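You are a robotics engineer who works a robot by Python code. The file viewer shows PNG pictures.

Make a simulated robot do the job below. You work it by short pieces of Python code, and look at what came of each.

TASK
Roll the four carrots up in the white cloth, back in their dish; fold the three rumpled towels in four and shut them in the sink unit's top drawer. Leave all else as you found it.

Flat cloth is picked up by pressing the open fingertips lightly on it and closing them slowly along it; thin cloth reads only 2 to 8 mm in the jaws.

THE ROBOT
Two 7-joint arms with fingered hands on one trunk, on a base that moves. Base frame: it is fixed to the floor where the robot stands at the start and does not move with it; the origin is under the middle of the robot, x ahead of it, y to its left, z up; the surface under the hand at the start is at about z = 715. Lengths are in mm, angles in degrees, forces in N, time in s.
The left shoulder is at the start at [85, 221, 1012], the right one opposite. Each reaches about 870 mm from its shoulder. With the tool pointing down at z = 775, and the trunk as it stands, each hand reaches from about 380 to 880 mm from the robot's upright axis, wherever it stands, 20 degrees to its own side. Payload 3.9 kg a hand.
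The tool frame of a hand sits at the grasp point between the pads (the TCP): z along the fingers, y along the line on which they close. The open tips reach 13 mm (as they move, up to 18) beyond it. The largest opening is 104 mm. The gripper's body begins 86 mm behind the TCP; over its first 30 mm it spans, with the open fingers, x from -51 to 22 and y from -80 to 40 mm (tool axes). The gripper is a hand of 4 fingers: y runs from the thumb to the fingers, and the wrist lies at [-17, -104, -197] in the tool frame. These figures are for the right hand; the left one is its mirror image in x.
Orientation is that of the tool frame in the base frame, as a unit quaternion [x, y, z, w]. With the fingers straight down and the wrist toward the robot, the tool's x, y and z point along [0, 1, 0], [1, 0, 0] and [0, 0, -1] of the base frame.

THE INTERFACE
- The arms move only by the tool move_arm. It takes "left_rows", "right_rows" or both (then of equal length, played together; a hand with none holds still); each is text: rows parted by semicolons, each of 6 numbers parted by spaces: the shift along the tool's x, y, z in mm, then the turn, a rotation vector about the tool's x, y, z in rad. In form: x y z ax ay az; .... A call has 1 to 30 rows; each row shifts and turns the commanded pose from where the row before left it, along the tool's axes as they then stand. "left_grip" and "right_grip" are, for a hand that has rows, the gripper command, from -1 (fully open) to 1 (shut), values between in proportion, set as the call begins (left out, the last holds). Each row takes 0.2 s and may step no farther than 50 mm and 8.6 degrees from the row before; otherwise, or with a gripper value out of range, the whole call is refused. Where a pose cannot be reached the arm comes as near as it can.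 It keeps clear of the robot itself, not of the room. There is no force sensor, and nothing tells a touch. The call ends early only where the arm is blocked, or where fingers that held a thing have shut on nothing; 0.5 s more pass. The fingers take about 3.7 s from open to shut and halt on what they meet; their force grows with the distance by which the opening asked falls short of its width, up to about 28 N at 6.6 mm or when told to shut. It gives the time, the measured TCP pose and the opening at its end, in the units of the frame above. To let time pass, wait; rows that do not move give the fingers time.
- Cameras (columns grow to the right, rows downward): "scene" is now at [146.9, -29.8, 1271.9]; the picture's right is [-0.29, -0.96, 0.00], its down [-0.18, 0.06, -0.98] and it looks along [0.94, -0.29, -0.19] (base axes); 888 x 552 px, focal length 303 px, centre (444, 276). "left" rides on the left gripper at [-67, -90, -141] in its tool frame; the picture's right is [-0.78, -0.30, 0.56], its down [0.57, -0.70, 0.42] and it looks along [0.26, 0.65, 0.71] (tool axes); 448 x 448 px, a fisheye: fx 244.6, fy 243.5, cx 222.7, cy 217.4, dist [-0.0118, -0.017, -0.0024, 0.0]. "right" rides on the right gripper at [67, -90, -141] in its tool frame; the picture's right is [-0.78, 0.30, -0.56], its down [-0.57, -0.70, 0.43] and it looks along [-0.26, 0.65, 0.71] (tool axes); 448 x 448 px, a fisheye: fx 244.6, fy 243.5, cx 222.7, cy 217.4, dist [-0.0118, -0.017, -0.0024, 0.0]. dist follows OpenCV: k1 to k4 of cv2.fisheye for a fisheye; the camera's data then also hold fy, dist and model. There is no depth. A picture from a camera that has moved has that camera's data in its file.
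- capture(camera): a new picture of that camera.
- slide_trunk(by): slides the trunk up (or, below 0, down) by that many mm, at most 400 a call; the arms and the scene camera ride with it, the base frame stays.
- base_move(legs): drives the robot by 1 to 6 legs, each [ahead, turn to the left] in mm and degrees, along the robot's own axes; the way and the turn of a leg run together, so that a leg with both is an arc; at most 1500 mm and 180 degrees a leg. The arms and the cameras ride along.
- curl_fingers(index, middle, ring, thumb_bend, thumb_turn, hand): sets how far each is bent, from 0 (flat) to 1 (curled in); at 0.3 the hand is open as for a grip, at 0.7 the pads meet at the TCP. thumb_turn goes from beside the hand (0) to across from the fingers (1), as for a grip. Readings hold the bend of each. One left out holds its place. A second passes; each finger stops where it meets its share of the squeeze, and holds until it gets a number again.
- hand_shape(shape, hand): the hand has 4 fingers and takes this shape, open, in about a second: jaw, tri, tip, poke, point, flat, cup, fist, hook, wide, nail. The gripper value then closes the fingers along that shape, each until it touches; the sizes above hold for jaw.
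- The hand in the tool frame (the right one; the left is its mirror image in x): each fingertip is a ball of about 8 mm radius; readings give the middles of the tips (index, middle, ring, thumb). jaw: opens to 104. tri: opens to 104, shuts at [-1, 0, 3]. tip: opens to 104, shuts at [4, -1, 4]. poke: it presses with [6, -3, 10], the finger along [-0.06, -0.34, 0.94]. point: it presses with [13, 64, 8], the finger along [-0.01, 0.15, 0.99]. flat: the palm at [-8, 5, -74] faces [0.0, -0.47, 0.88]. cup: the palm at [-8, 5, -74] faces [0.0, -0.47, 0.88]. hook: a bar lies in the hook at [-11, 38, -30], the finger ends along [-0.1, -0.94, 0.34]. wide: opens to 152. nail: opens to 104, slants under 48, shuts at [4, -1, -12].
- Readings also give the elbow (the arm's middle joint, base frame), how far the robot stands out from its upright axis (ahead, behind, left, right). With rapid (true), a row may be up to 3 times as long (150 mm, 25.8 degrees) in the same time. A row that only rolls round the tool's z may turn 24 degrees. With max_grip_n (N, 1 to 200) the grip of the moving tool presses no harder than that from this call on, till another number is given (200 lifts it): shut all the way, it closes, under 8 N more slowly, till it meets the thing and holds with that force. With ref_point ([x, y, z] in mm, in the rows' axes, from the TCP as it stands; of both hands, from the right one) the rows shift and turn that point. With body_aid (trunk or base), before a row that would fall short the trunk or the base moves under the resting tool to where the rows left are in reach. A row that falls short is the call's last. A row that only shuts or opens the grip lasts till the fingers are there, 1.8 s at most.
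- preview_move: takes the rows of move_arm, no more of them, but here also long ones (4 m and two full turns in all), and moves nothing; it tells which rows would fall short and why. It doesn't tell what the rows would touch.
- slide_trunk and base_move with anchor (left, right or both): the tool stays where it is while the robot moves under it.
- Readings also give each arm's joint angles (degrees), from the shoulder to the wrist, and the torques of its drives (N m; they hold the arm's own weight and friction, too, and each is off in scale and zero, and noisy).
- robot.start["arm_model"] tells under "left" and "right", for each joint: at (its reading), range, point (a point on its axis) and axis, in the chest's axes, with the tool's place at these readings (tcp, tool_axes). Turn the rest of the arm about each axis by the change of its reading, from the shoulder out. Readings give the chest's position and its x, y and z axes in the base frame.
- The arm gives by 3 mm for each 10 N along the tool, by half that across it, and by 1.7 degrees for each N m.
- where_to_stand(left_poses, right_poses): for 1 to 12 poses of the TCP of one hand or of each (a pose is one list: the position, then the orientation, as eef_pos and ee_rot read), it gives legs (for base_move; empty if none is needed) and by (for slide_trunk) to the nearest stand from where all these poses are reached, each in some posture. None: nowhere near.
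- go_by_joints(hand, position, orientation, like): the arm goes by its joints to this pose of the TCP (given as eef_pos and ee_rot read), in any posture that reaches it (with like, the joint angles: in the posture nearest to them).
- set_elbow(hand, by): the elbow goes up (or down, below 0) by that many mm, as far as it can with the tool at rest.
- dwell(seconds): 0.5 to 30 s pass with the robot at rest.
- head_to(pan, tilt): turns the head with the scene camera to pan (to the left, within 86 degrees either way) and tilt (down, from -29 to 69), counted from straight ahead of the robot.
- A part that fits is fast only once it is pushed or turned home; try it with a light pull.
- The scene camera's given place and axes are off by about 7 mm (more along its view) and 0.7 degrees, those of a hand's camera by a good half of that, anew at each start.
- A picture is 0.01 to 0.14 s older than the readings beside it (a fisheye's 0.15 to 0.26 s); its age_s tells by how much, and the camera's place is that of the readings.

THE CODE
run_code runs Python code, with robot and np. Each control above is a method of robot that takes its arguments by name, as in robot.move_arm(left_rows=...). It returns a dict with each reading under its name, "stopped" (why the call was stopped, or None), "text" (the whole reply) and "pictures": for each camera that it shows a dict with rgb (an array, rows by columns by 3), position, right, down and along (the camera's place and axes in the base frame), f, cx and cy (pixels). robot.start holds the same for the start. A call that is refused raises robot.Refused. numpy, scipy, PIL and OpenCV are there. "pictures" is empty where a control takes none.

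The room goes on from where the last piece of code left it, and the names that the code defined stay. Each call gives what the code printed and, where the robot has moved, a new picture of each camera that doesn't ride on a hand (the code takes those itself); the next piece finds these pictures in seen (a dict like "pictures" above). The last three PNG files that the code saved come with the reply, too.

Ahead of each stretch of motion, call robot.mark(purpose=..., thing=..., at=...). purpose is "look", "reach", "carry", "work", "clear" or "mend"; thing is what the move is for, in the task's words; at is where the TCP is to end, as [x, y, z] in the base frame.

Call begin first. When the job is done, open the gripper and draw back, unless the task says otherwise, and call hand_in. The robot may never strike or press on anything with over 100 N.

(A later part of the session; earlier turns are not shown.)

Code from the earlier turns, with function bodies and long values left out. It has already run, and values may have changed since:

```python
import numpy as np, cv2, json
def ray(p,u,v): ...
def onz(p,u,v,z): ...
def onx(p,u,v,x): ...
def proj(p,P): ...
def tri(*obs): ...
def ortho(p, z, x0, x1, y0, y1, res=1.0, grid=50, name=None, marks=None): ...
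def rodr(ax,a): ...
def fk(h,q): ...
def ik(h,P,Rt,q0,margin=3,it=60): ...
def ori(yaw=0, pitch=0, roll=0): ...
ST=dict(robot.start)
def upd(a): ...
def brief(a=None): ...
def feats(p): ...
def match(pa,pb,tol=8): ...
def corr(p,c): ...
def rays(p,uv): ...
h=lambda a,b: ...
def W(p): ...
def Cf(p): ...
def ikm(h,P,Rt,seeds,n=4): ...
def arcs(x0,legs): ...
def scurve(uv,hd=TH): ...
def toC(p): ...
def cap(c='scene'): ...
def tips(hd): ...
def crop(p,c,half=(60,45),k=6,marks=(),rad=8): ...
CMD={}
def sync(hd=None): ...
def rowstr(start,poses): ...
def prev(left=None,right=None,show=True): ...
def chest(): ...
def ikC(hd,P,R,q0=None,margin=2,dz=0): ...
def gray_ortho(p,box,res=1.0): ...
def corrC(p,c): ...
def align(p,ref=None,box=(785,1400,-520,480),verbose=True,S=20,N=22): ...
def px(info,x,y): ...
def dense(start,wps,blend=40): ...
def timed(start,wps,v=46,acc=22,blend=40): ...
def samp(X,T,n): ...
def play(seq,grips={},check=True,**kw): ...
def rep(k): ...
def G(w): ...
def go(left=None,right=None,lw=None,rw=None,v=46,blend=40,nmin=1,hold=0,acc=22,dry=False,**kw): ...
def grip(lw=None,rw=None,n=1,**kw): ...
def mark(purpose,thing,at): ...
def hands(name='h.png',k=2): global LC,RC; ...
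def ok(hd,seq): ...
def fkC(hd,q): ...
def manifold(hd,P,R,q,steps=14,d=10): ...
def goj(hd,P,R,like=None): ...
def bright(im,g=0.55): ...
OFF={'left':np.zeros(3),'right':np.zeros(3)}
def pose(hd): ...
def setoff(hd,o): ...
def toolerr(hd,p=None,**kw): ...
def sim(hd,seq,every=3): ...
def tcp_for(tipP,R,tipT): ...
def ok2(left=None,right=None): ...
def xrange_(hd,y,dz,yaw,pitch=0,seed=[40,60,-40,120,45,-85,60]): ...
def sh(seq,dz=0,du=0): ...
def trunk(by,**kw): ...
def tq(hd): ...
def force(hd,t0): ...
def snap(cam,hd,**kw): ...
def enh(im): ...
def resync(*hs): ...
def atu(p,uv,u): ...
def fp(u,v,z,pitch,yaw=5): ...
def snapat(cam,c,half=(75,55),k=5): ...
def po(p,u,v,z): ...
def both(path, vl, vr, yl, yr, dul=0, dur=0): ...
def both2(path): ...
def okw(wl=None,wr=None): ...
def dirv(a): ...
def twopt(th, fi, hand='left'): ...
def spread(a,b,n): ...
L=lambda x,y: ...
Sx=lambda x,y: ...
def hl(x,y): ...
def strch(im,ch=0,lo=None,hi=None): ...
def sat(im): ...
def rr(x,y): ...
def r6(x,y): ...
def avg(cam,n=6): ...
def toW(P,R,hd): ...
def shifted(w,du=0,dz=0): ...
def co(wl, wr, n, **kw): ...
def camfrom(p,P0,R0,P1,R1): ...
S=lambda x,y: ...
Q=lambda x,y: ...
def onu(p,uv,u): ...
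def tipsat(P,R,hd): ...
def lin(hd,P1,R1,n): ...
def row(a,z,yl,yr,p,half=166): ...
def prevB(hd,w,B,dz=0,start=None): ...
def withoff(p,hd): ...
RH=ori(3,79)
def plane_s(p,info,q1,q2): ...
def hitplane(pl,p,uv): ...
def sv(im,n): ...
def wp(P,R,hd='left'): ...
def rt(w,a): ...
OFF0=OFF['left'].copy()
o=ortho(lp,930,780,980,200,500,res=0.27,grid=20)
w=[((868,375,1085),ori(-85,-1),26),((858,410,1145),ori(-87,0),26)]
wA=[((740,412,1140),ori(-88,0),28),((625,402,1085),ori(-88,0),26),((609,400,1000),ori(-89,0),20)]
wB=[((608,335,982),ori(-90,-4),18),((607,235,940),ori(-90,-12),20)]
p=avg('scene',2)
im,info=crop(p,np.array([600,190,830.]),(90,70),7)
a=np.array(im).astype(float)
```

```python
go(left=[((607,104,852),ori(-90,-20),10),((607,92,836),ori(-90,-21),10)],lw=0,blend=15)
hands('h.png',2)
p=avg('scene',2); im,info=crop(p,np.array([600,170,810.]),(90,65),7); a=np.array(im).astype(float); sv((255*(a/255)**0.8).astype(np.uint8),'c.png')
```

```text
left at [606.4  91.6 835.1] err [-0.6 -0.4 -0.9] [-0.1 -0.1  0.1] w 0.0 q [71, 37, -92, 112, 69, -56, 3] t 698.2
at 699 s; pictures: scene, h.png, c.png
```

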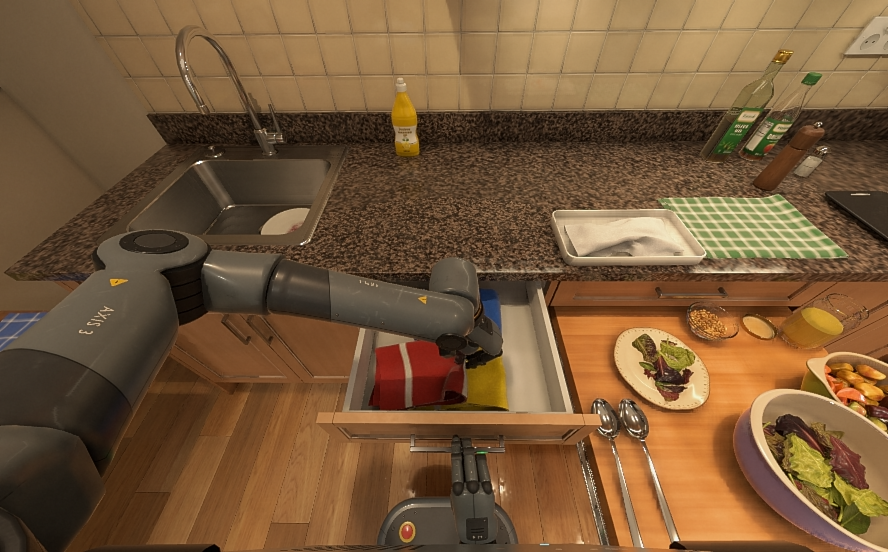

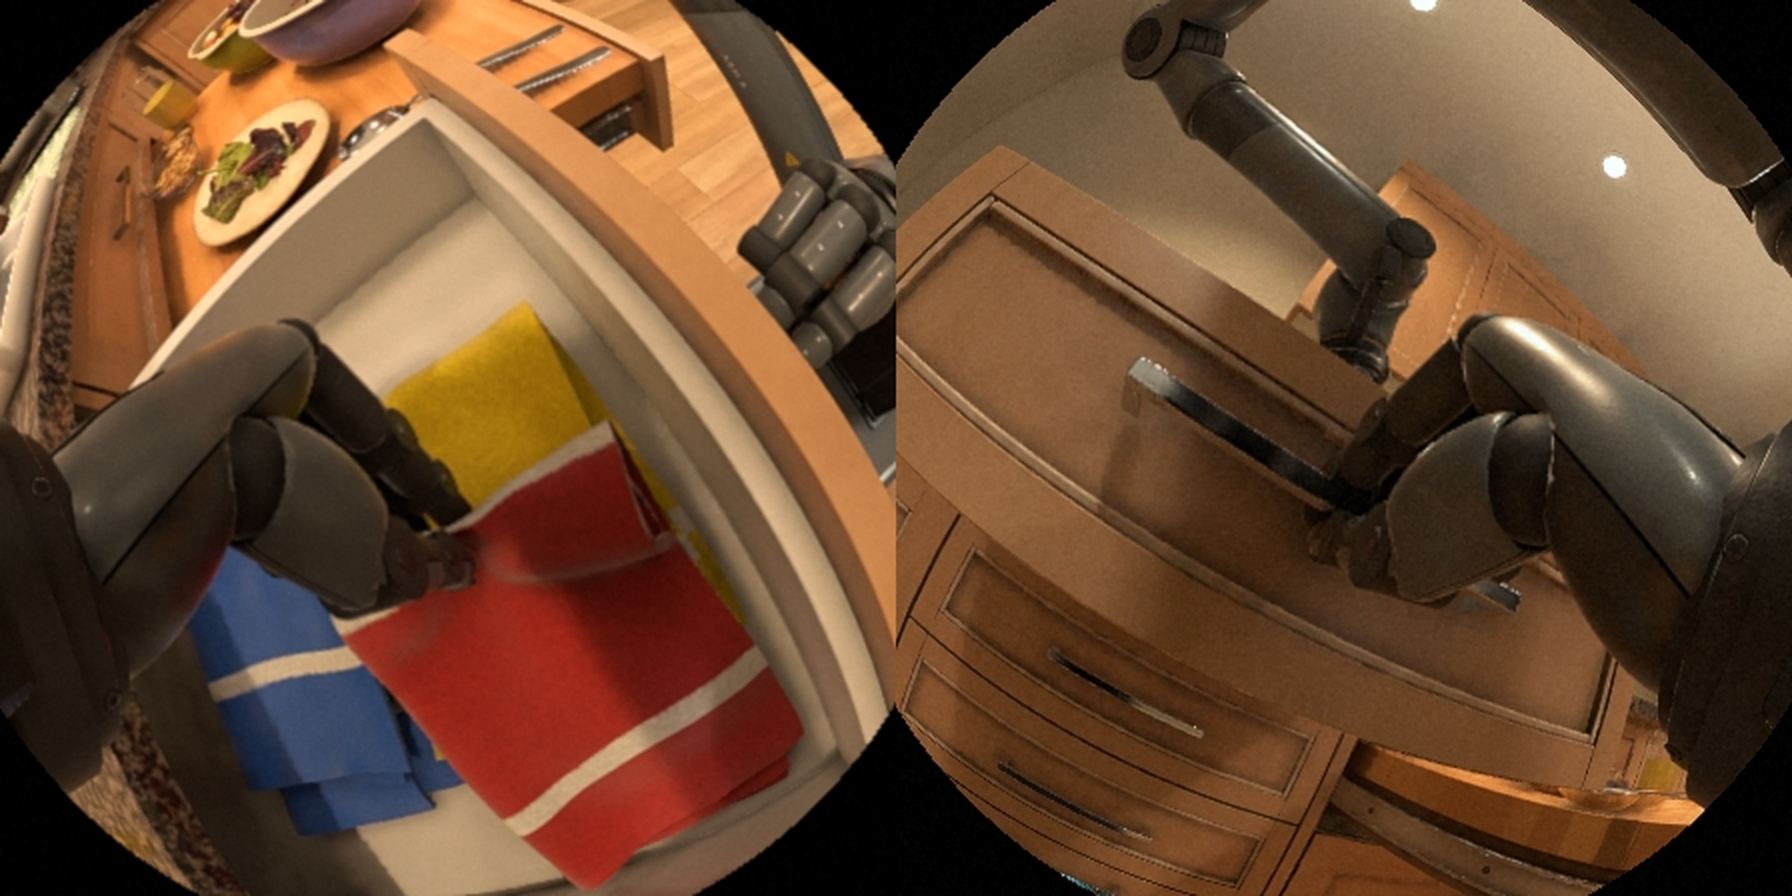

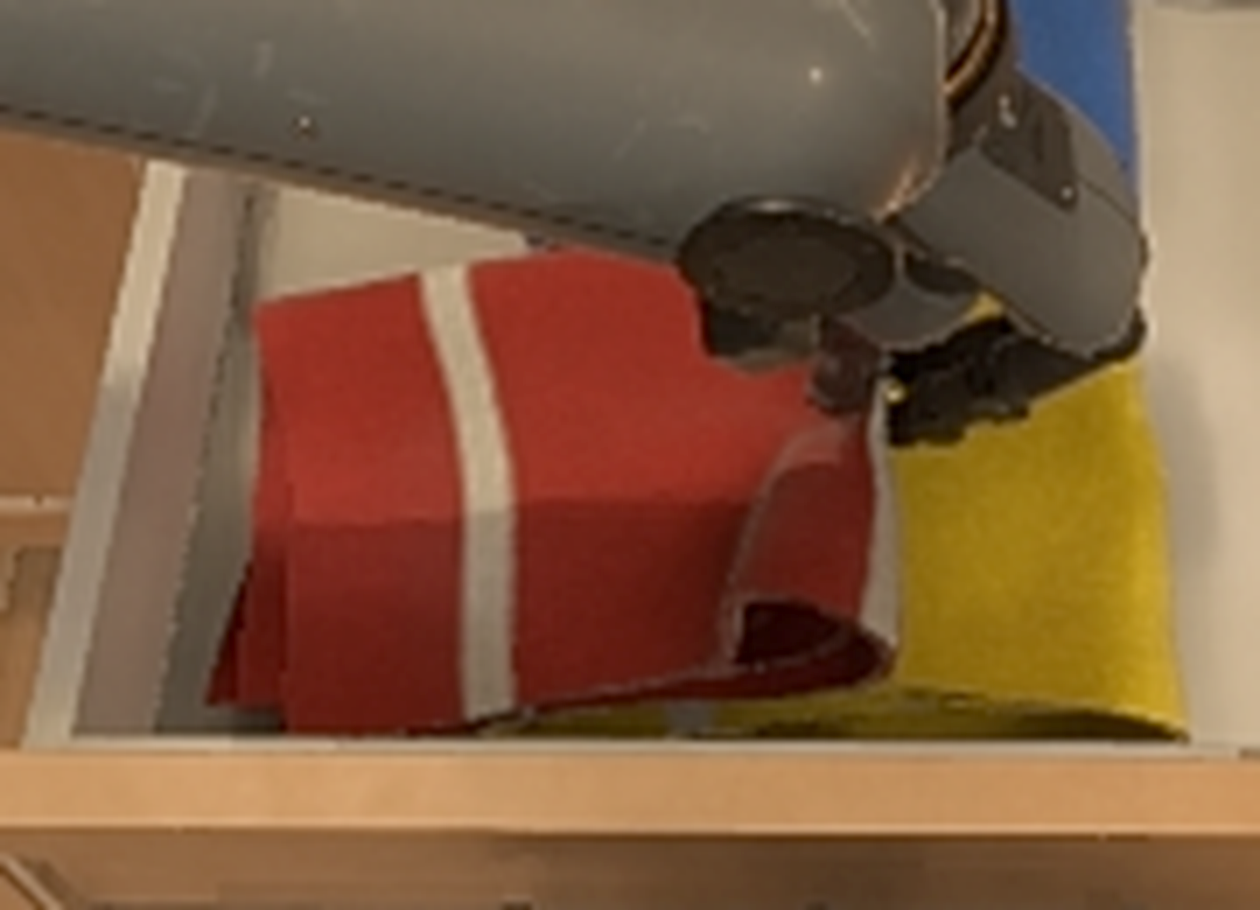

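```python
go(left=[((609,86,834),ori(-76,-22),6)],lw=0)
hands('h.png',2)
p=avg('scene',2); im,info=crop(p,np.array([600,170,810.]),(90,65),7); a=np.array(im).astype(float); sv((255*(a/255)**0.8).astype(np.uint8),'c.png')
```

```text
left at [608.8  85.2 834. ] err [-0.2 -0.8  0. ] [ 0.1 -0.4  0.1] w 0.0 q [70, 35, -91, 112, 63, -59, 19] t 699.8
at 700 s; pictures: scene, h.png, c.png
```

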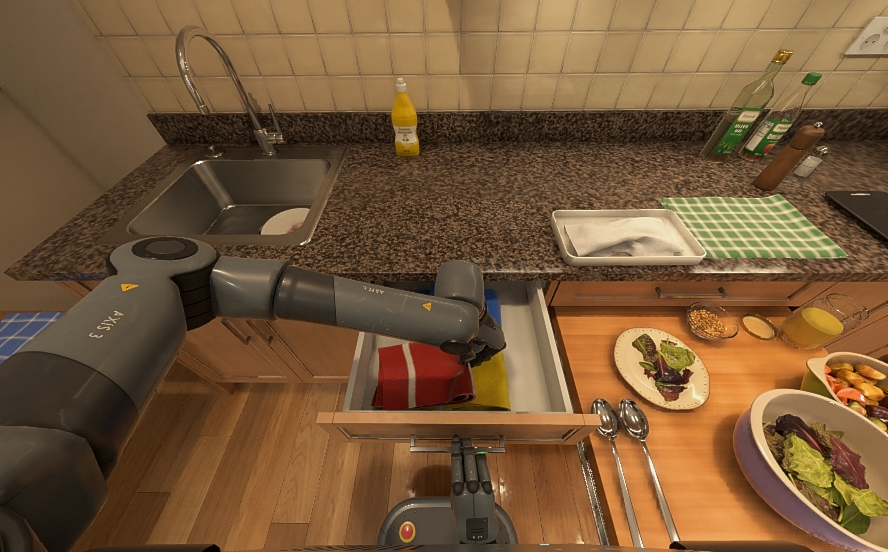

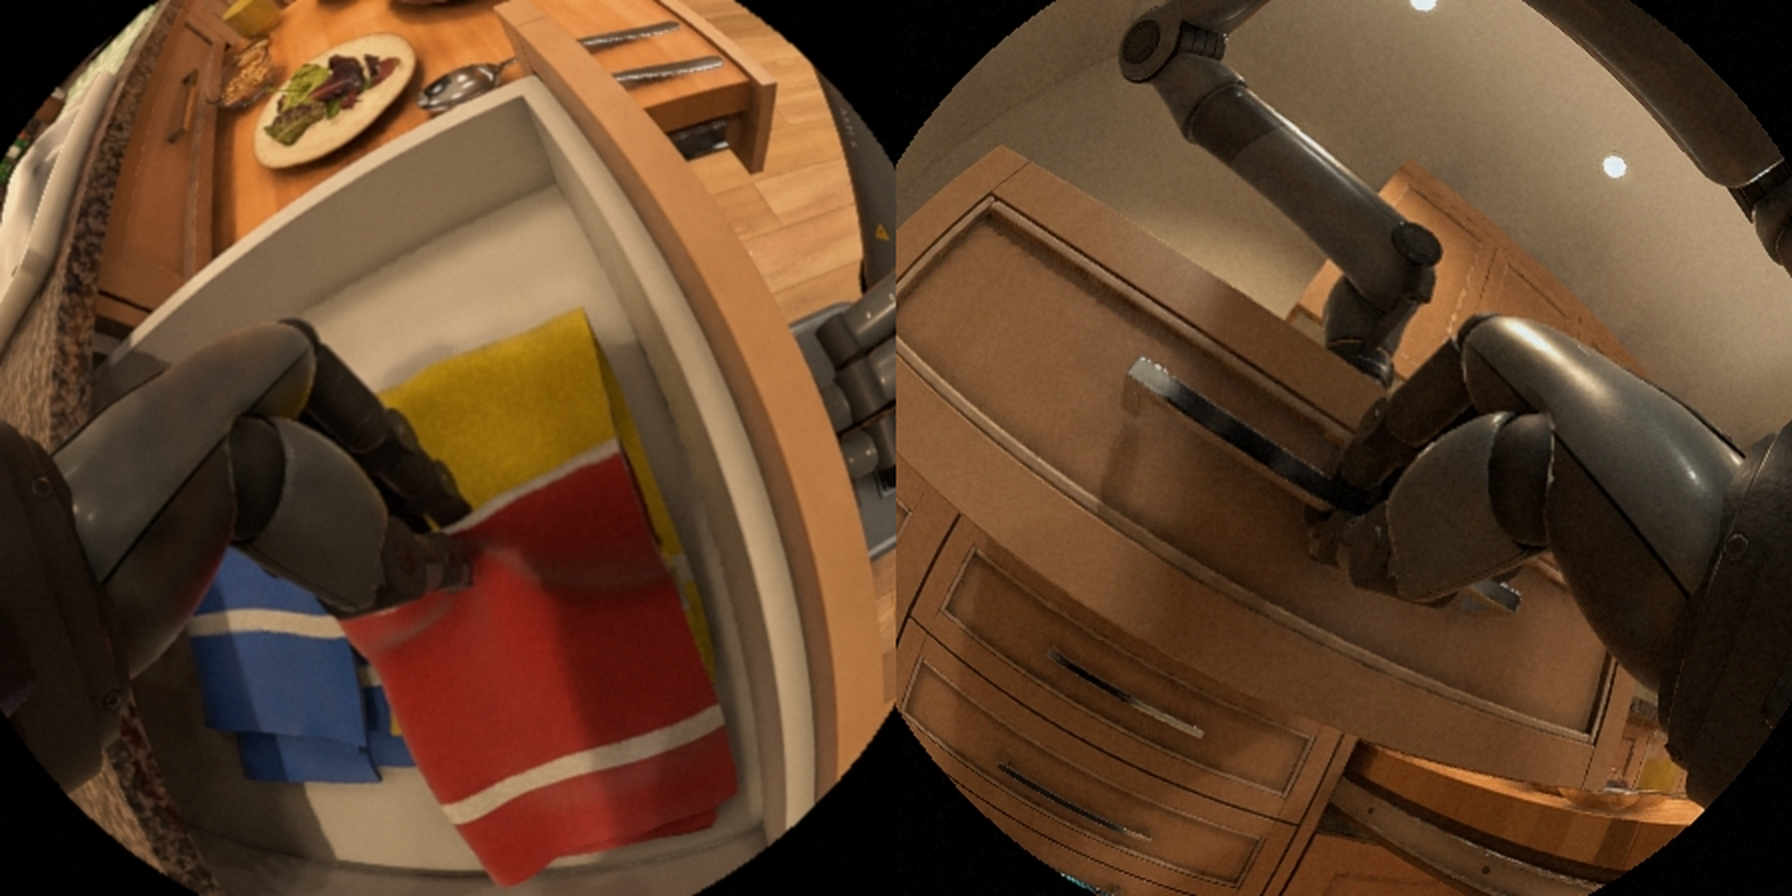

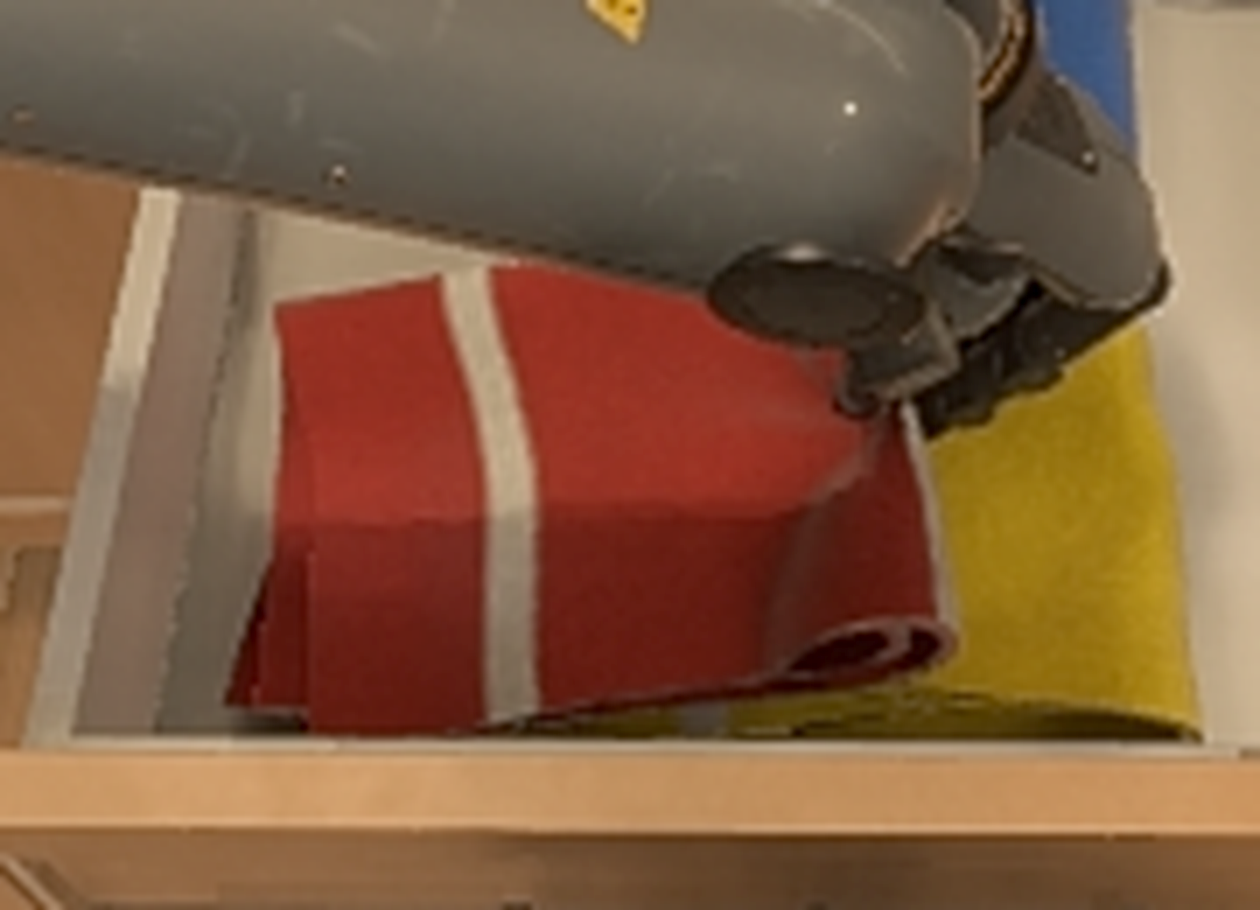

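```python
mark('clear','red towel',(610,400,1030))
go(left=[((612,73,839),ori(-76,-20),3)],lw=42,nmin=6)
go(left=[((613,68,862),ori(-76,-16),12),((612,85,915),ori(-72,-10),24)],lw=42)
hands('h0.png',2)
w=[((615,220,1000),ori(-50,-4),38),((610,400,1030),ori(-25,0),40)]
print(okw(wl=w))
go(left=w,lw=104)
hands('h.png',2)
p=avg('scene',8); p,c=align(p)
o=ortho(p,790,500,900,-100,330,res=0.4,grid=20); a=np.array(o).astype(float); sv((255*(a/255)**0.8).astype(np.uint8),'o.png')
```

```text
left at [611.5  72.3 838.7] err [-0.5 -0.7 -0.3] [-0.   0.1 -0.1] w 43.1 q [70, 34, -90, 111, 64, -58, 19] t 701.6
left at [611.1  84.9 914.8] err [-0.9 -0.1 -0.2] [ 0.1 -0.1  0.2] w 43.0 q [70, 48, -83, 125, 62, -55, 25] t 703.0
['left hand would fall short: row 2 (row 2: joint 4, 6 at its end (1 is at the shoulder); short by 109.0 mm and 15.0 degrees; another posture of the arm reaches the last po']
NOT MOVED: left hand would fall short: row 12, 13, 14 (row 12: joint 4, 6 at its end (1 is at the shoulder); short by 11.0 mm and 2.0 degrees; another posture of the arm reaches the last pose; with body_aid the robot looks for a place from which the rows are in reach)
left fingertips at the last pose, as now bent (base frame): [[673.0, 320.0, 1030.0], [683.0, 338.0, 1030.0], [662.0, 372.0, 1088.0], [627.0, 358.0, 1031.0]]
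Traceback (most recent call last):
  File "code288", line 7, in <module>
    go(left=w,lw=104)
    ~~^^^^^^^^^^^^^^^
  File "code18", line 62, in go
    return play(seq,{'left':None if lw is None else G(lw),'right':None if rw is None else G(rw)},**kw)
  File "code18", line 38, in play
    print('NOT MOVED:',t); raise RuntimeError('preview')
                           ^^^^^^^^^^^^^^^^^^^^^^^^^^^^^
RuntimeError: preview
at 703 s; pictures: scene, h0.png
```

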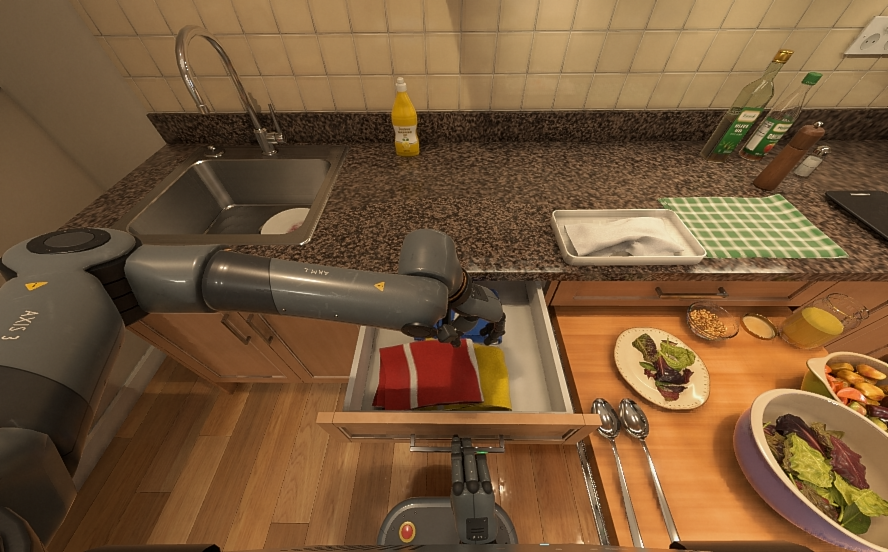

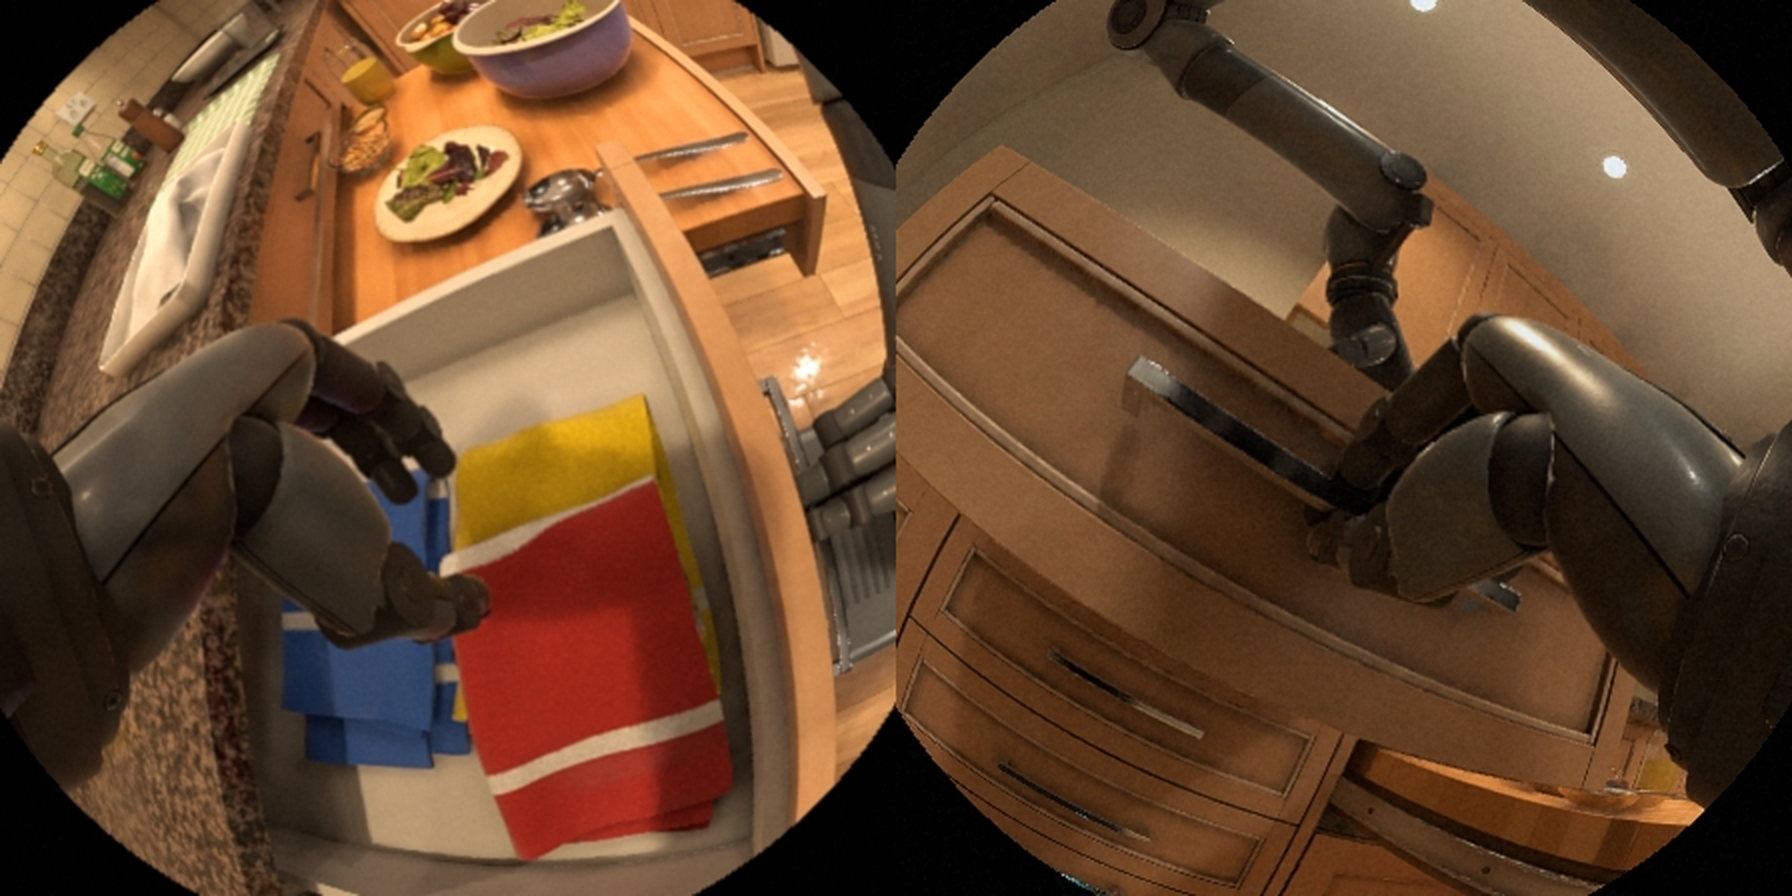

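```python
la=avg('left',6); p=avg('scene',6); p,c=align(p)
im,info=crop(p,np.array([610,140,800.]),(80,50),9); a=np.array(im).astype(float); sv((255*(a/255)**0.8).astype(np.uint8),'c.png')
im2,info2=crop(la,np.array([610,140,800.]),(110,130),4); a=np.array(im2).astype(float); sv((255*(a/255)**0.8).astype(np.uint8),'c2.png')
for e in [((660,400,1000),ori(-65,0)),((650,430,980),ori(-70,0)),((680,420,1010),ori(-50,0))]:
    print(okw(wl=[((630,220,975),ori(-70,-4)),e]))
```

```text
n 331 med 0.04 c [-0.01 -0.01  0.   -1.35  0.14 -0.18]
OK
OK
OK
at 703 s; pictures: scene, c.png, c2.png
```

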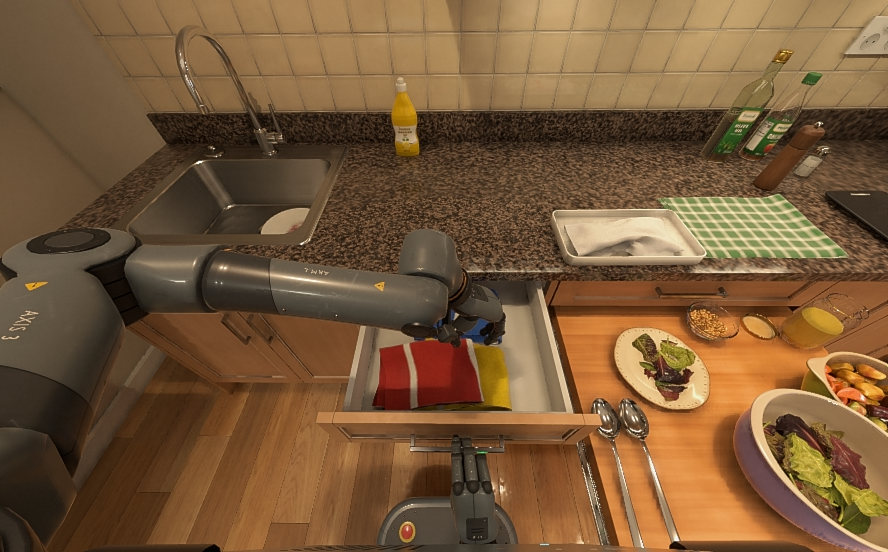

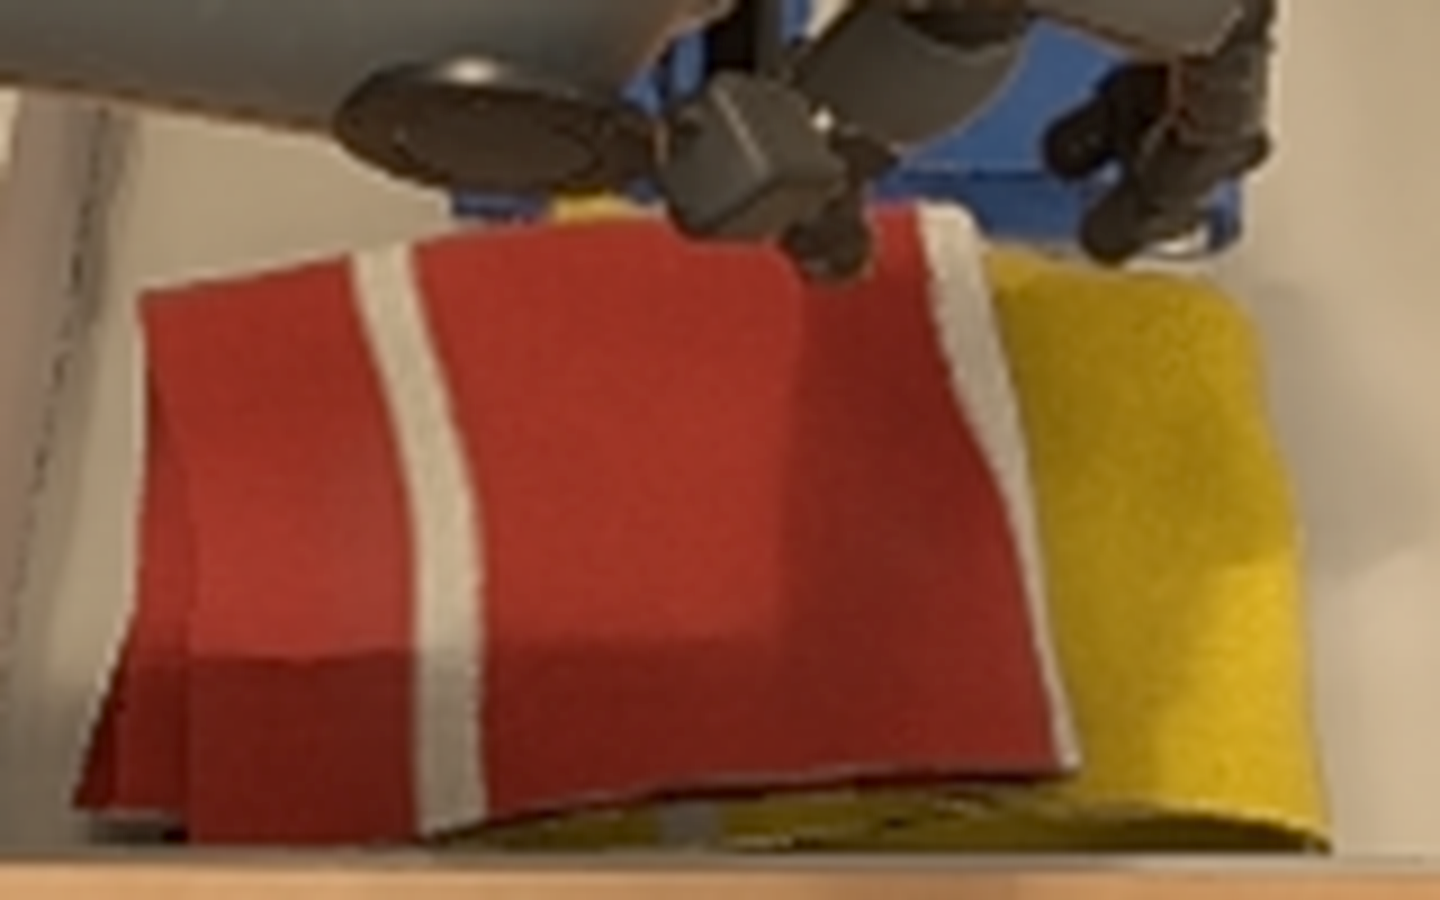

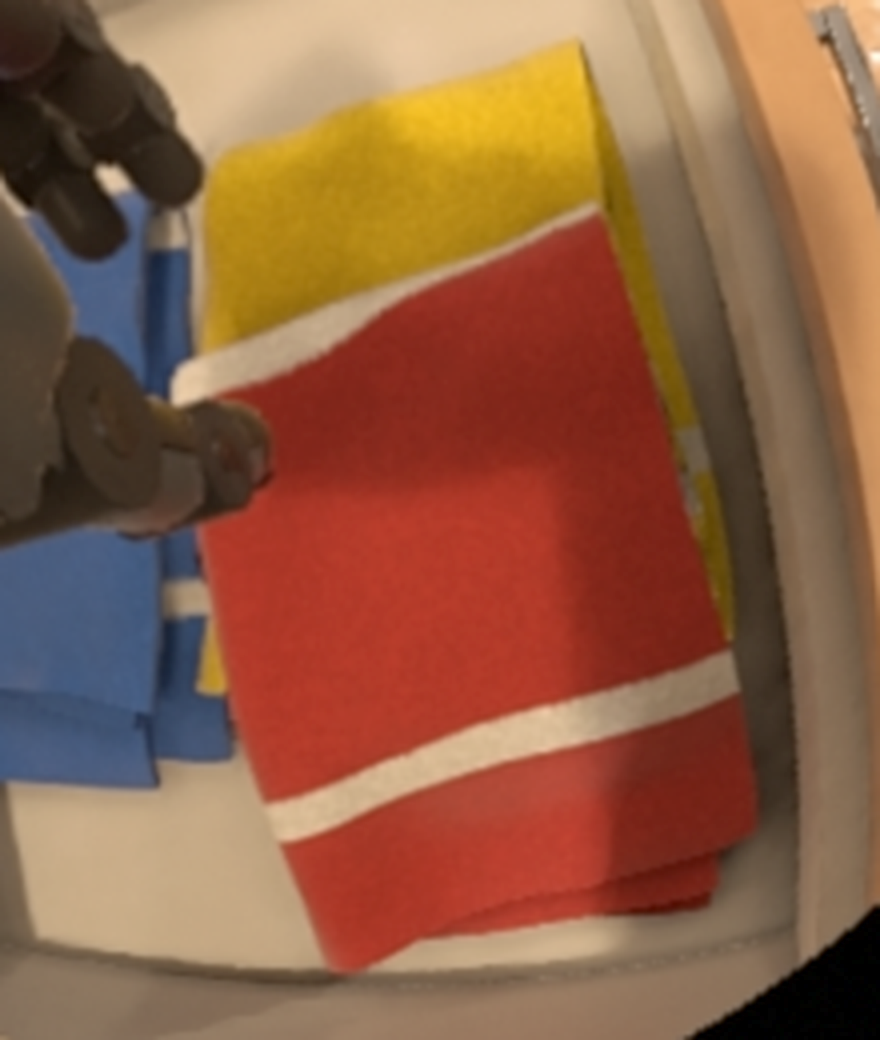

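```python
la['position']=np.array(la['position'])+OFF['left']
for nm,a_,b_ in (('fold near',(1065,765),(600,212)),('fold far',(925,215),(180,398)),('stripe far',(385,252),(275,822)),('end far',(142,297),(340,968))):
    print(nm,tri((p,*px(info,*a_)),(la,*px(info2,*b_))))
mark('clear','red towel',(670,420,1000))
go(left=[((630,220,975),ori(-70,-4),38),((670,420,1000),ori(-60,0),40)],lw=104)
hands('h.png',2)
p=avg('scene',8); p,c=align(p)
o=ortho(p,790,500,900,-100,330,res=0.4,grid=20); a=np.array(o).astype(float); sv((255*(a/255)**0.8).astype(np.uint8),'o.png')
la=avg('left',6); im2,info2=crop(la,np.array([680,140,800.]),(110,100),5); a=np.array(im2).astype(float); sv((255*(a/255)**0.8).astype(np.uint8),'c2.png')
```

```text
fold near (array([539.8,  63.4, 803.4]), [1.7, 1.7])
fold far (array([635.1,  95.3, 875.7]), [0.9, 0.9])
stripe far (array([670.1, 227.6, 791.3]), [0.5, 0.5])
end far (array([656.9, 288.1, 789.4]), [0.8, 0.8])
left at [ 669.4  420.5 1000. ] err [-0.6  0.5  0. ] [ 0.2  0.1 -0. ] w 94.1 q [60, 105, -67, 125, 122, -43, -38] t 707.0
n 348 med 0.04 c [-0.01  0.    0.   -1.18  0.   -0.03]
at 717 s; pictures: scene, h.png, o.png, c2.png
```

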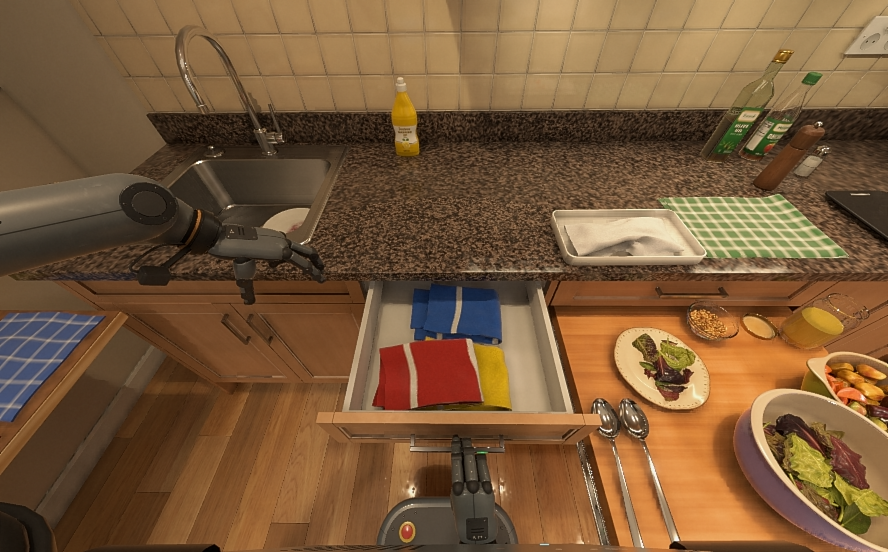

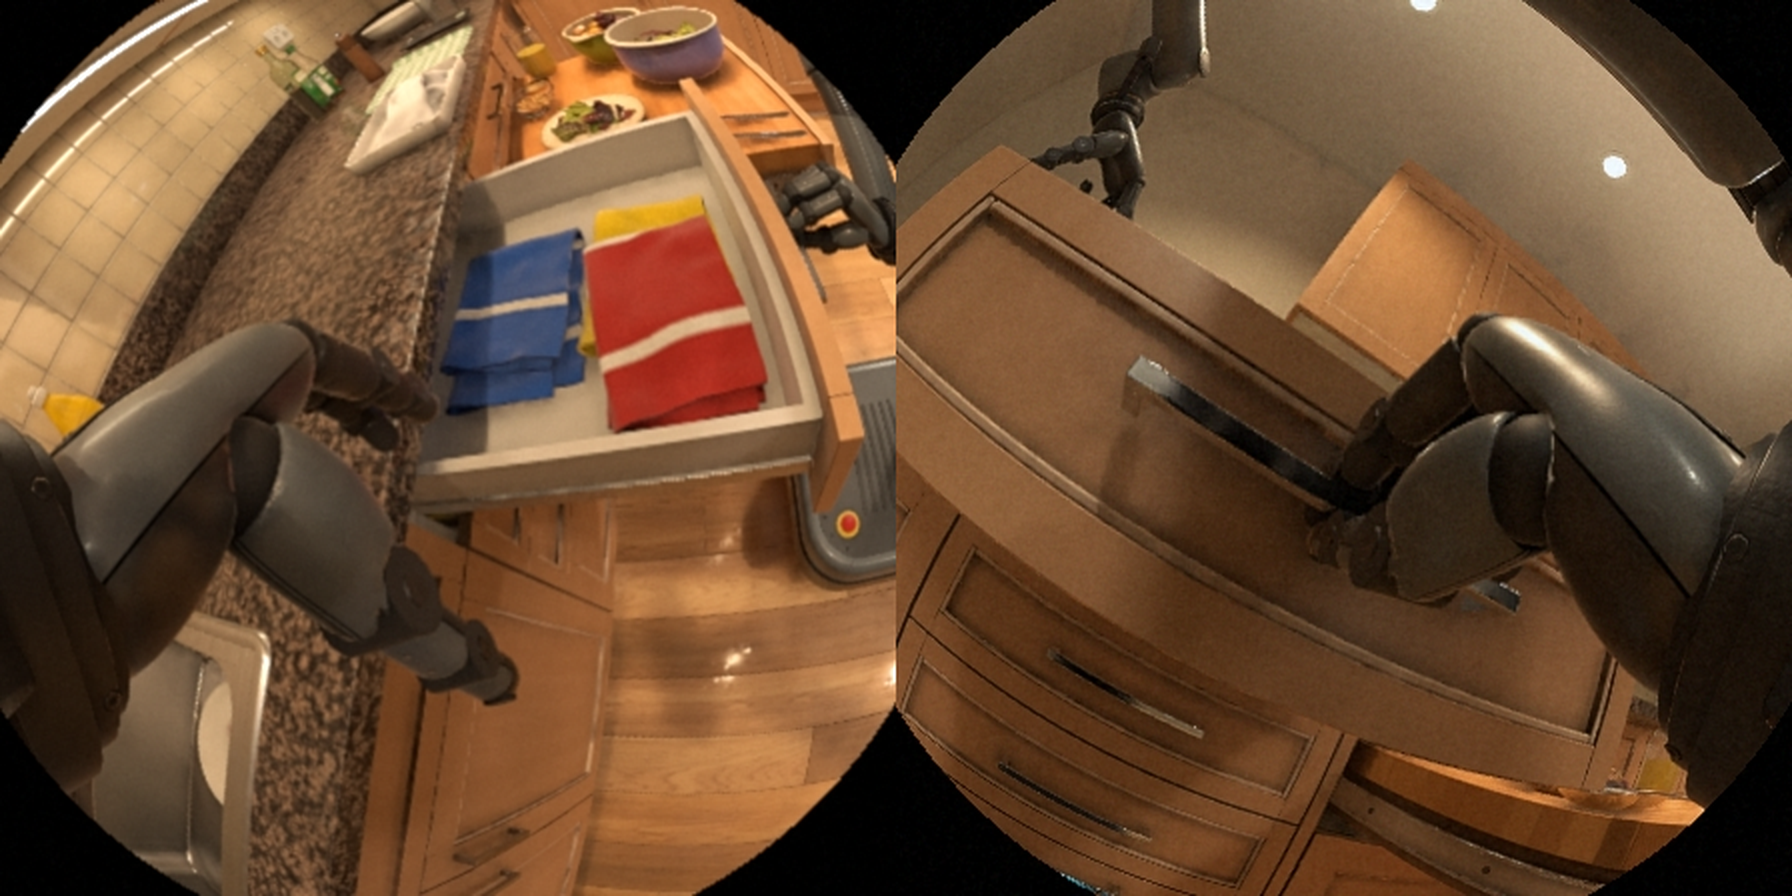

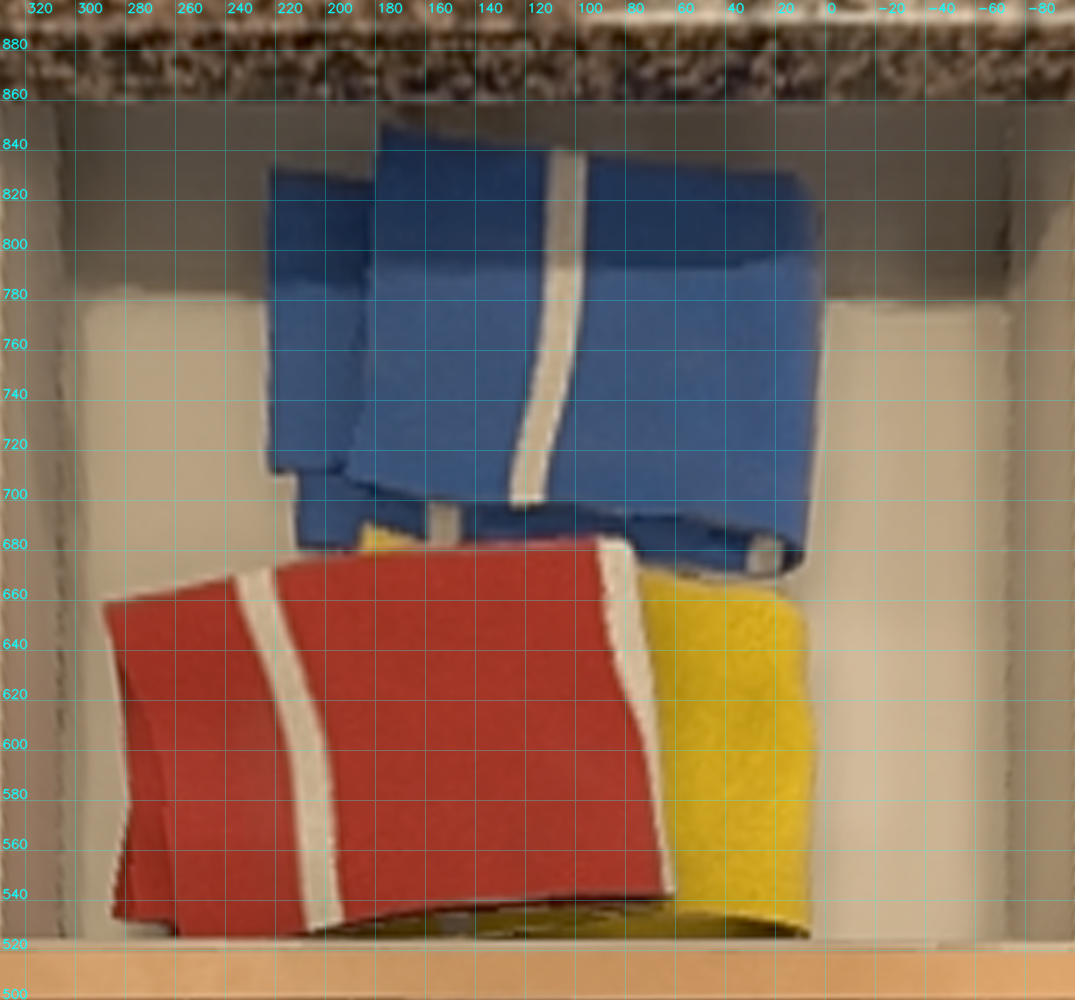

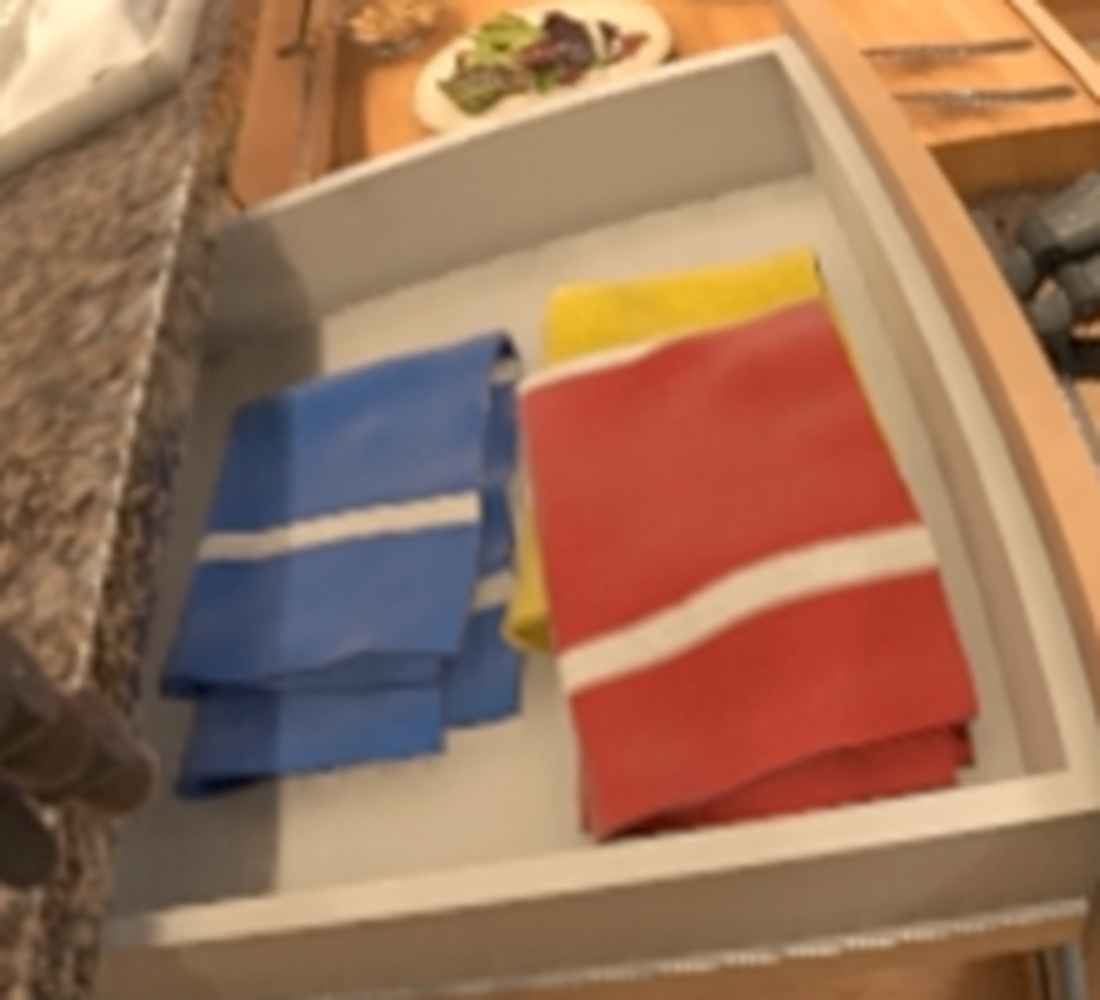

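```python
la['position']=np.array(la['position'])+OFF['left']
for nm,P_,b_ in (('fold far',(684,91,790),(525,392)),('fold near',(543,63,790),(820,300)),('stripe far',(671,229,790),(565,675))):
    uv=proj(p,np.array(P_,float)); print(nm,tri((p,uv[0],uv[1]),(la,*px(info2,*b_))))
print(pose('right'),CMD['right'],OFF['right'],ST['right_joint torques'])
print(okw(wr=[((560,110,796.5),RH),((700,110,796.5),RH),((811,110,796.5),RH)]))
seq=go(right=[((795,110,796.5),RH,22)],dry=True); sim('right',seq['right'],every=3)
```

```text
fold far (array([671.9,  92.2, 817.2]), [2.7, 2.7])
fold near (array([542.8,  63. , 800.4]), [3.3, 3.3])
stripe far (array([666.3, 226. , 805.7]), [3.4, 3.4])
(array([470.43, 111.12, 798.9 ]), array([[-0.06,  0.2 ,  0.98],
       [ 1.  , -0.  ,  0.07],
       [ 0.01,  0.98, -0.2 ]])) (array([470.43, 111.12, 798.8 ]), array([[-0.06,  0.19,  0.98],
       [ 1.  ,  0.  ,  0.06],
       [ 0.01,  0.98, -0.19]])) [ 7.   2.6 -0.3] [0.96, -0.6, 0.09, 5.54, -0.26, -0.6, -0.07]
OK
16 rows: ['every row is in reach', 'right fingertips at the last pose, as now bent (base frame): [[799.0, 38.0, 801.0], [794.0, 20.0, 795.0], [729.0, 4.0, 805.0], [795.0, 31.0, 793.0]]']
right [482. 111. 799.] [  -2   26  -85   72 -114 -102  133] 0.1 elb [ 269. -187.  951.]
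right [546. 111. 798.] [   3   25  -82   71 -110  -97  135] 0.5 elb [ 298. -185.  951.]
right [611. 111. 798.] [   8   24  -78   67 -106  -93  138] 0.0 elb [ 328. -176.  952.]
right [676. 110. 797.] [  14   21  -75   61 -104  -88  142] 0.0 elb [ 358. -162.  955.]
right [741. 110. 797.] [  20   17  -73   51 -102  -84  147] 0.0 elb [ 391. -139.  961.]
right [795. 110. 796.] [  26   12  -71   39 -101  -81  153] 0.5 elb [ 419. -110.  970.]
at 720 s; pictures: scene
```

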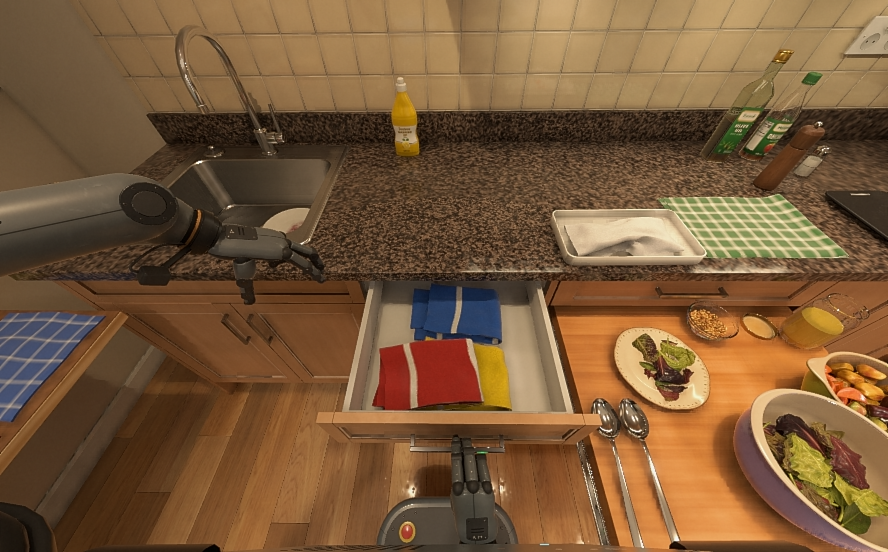

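```python
mark('work','top drawer',(813,110,797))
go(right=[((640,110,797.5),RH,20)],acc=8)
p=cap('scene'); im,info=crop(p,np.array([740,120,820.]),(130,80),5); sv(im,'c0.png')
print(ST['right_joint torques'],ST['stopped'])
```

```text
right at [637.2 110.8 797.7] err [-2.8  0.8  0.2] [0.4 0.1 0.6] w 0.0 q [11, 23, -77, 65, -105, -91, 140] t 725.0
[7.71, -0.31, 4.53, 5.16, 0.45, -0.88, -0.19] None
at 726 s; pictures: scene, c0.png
```

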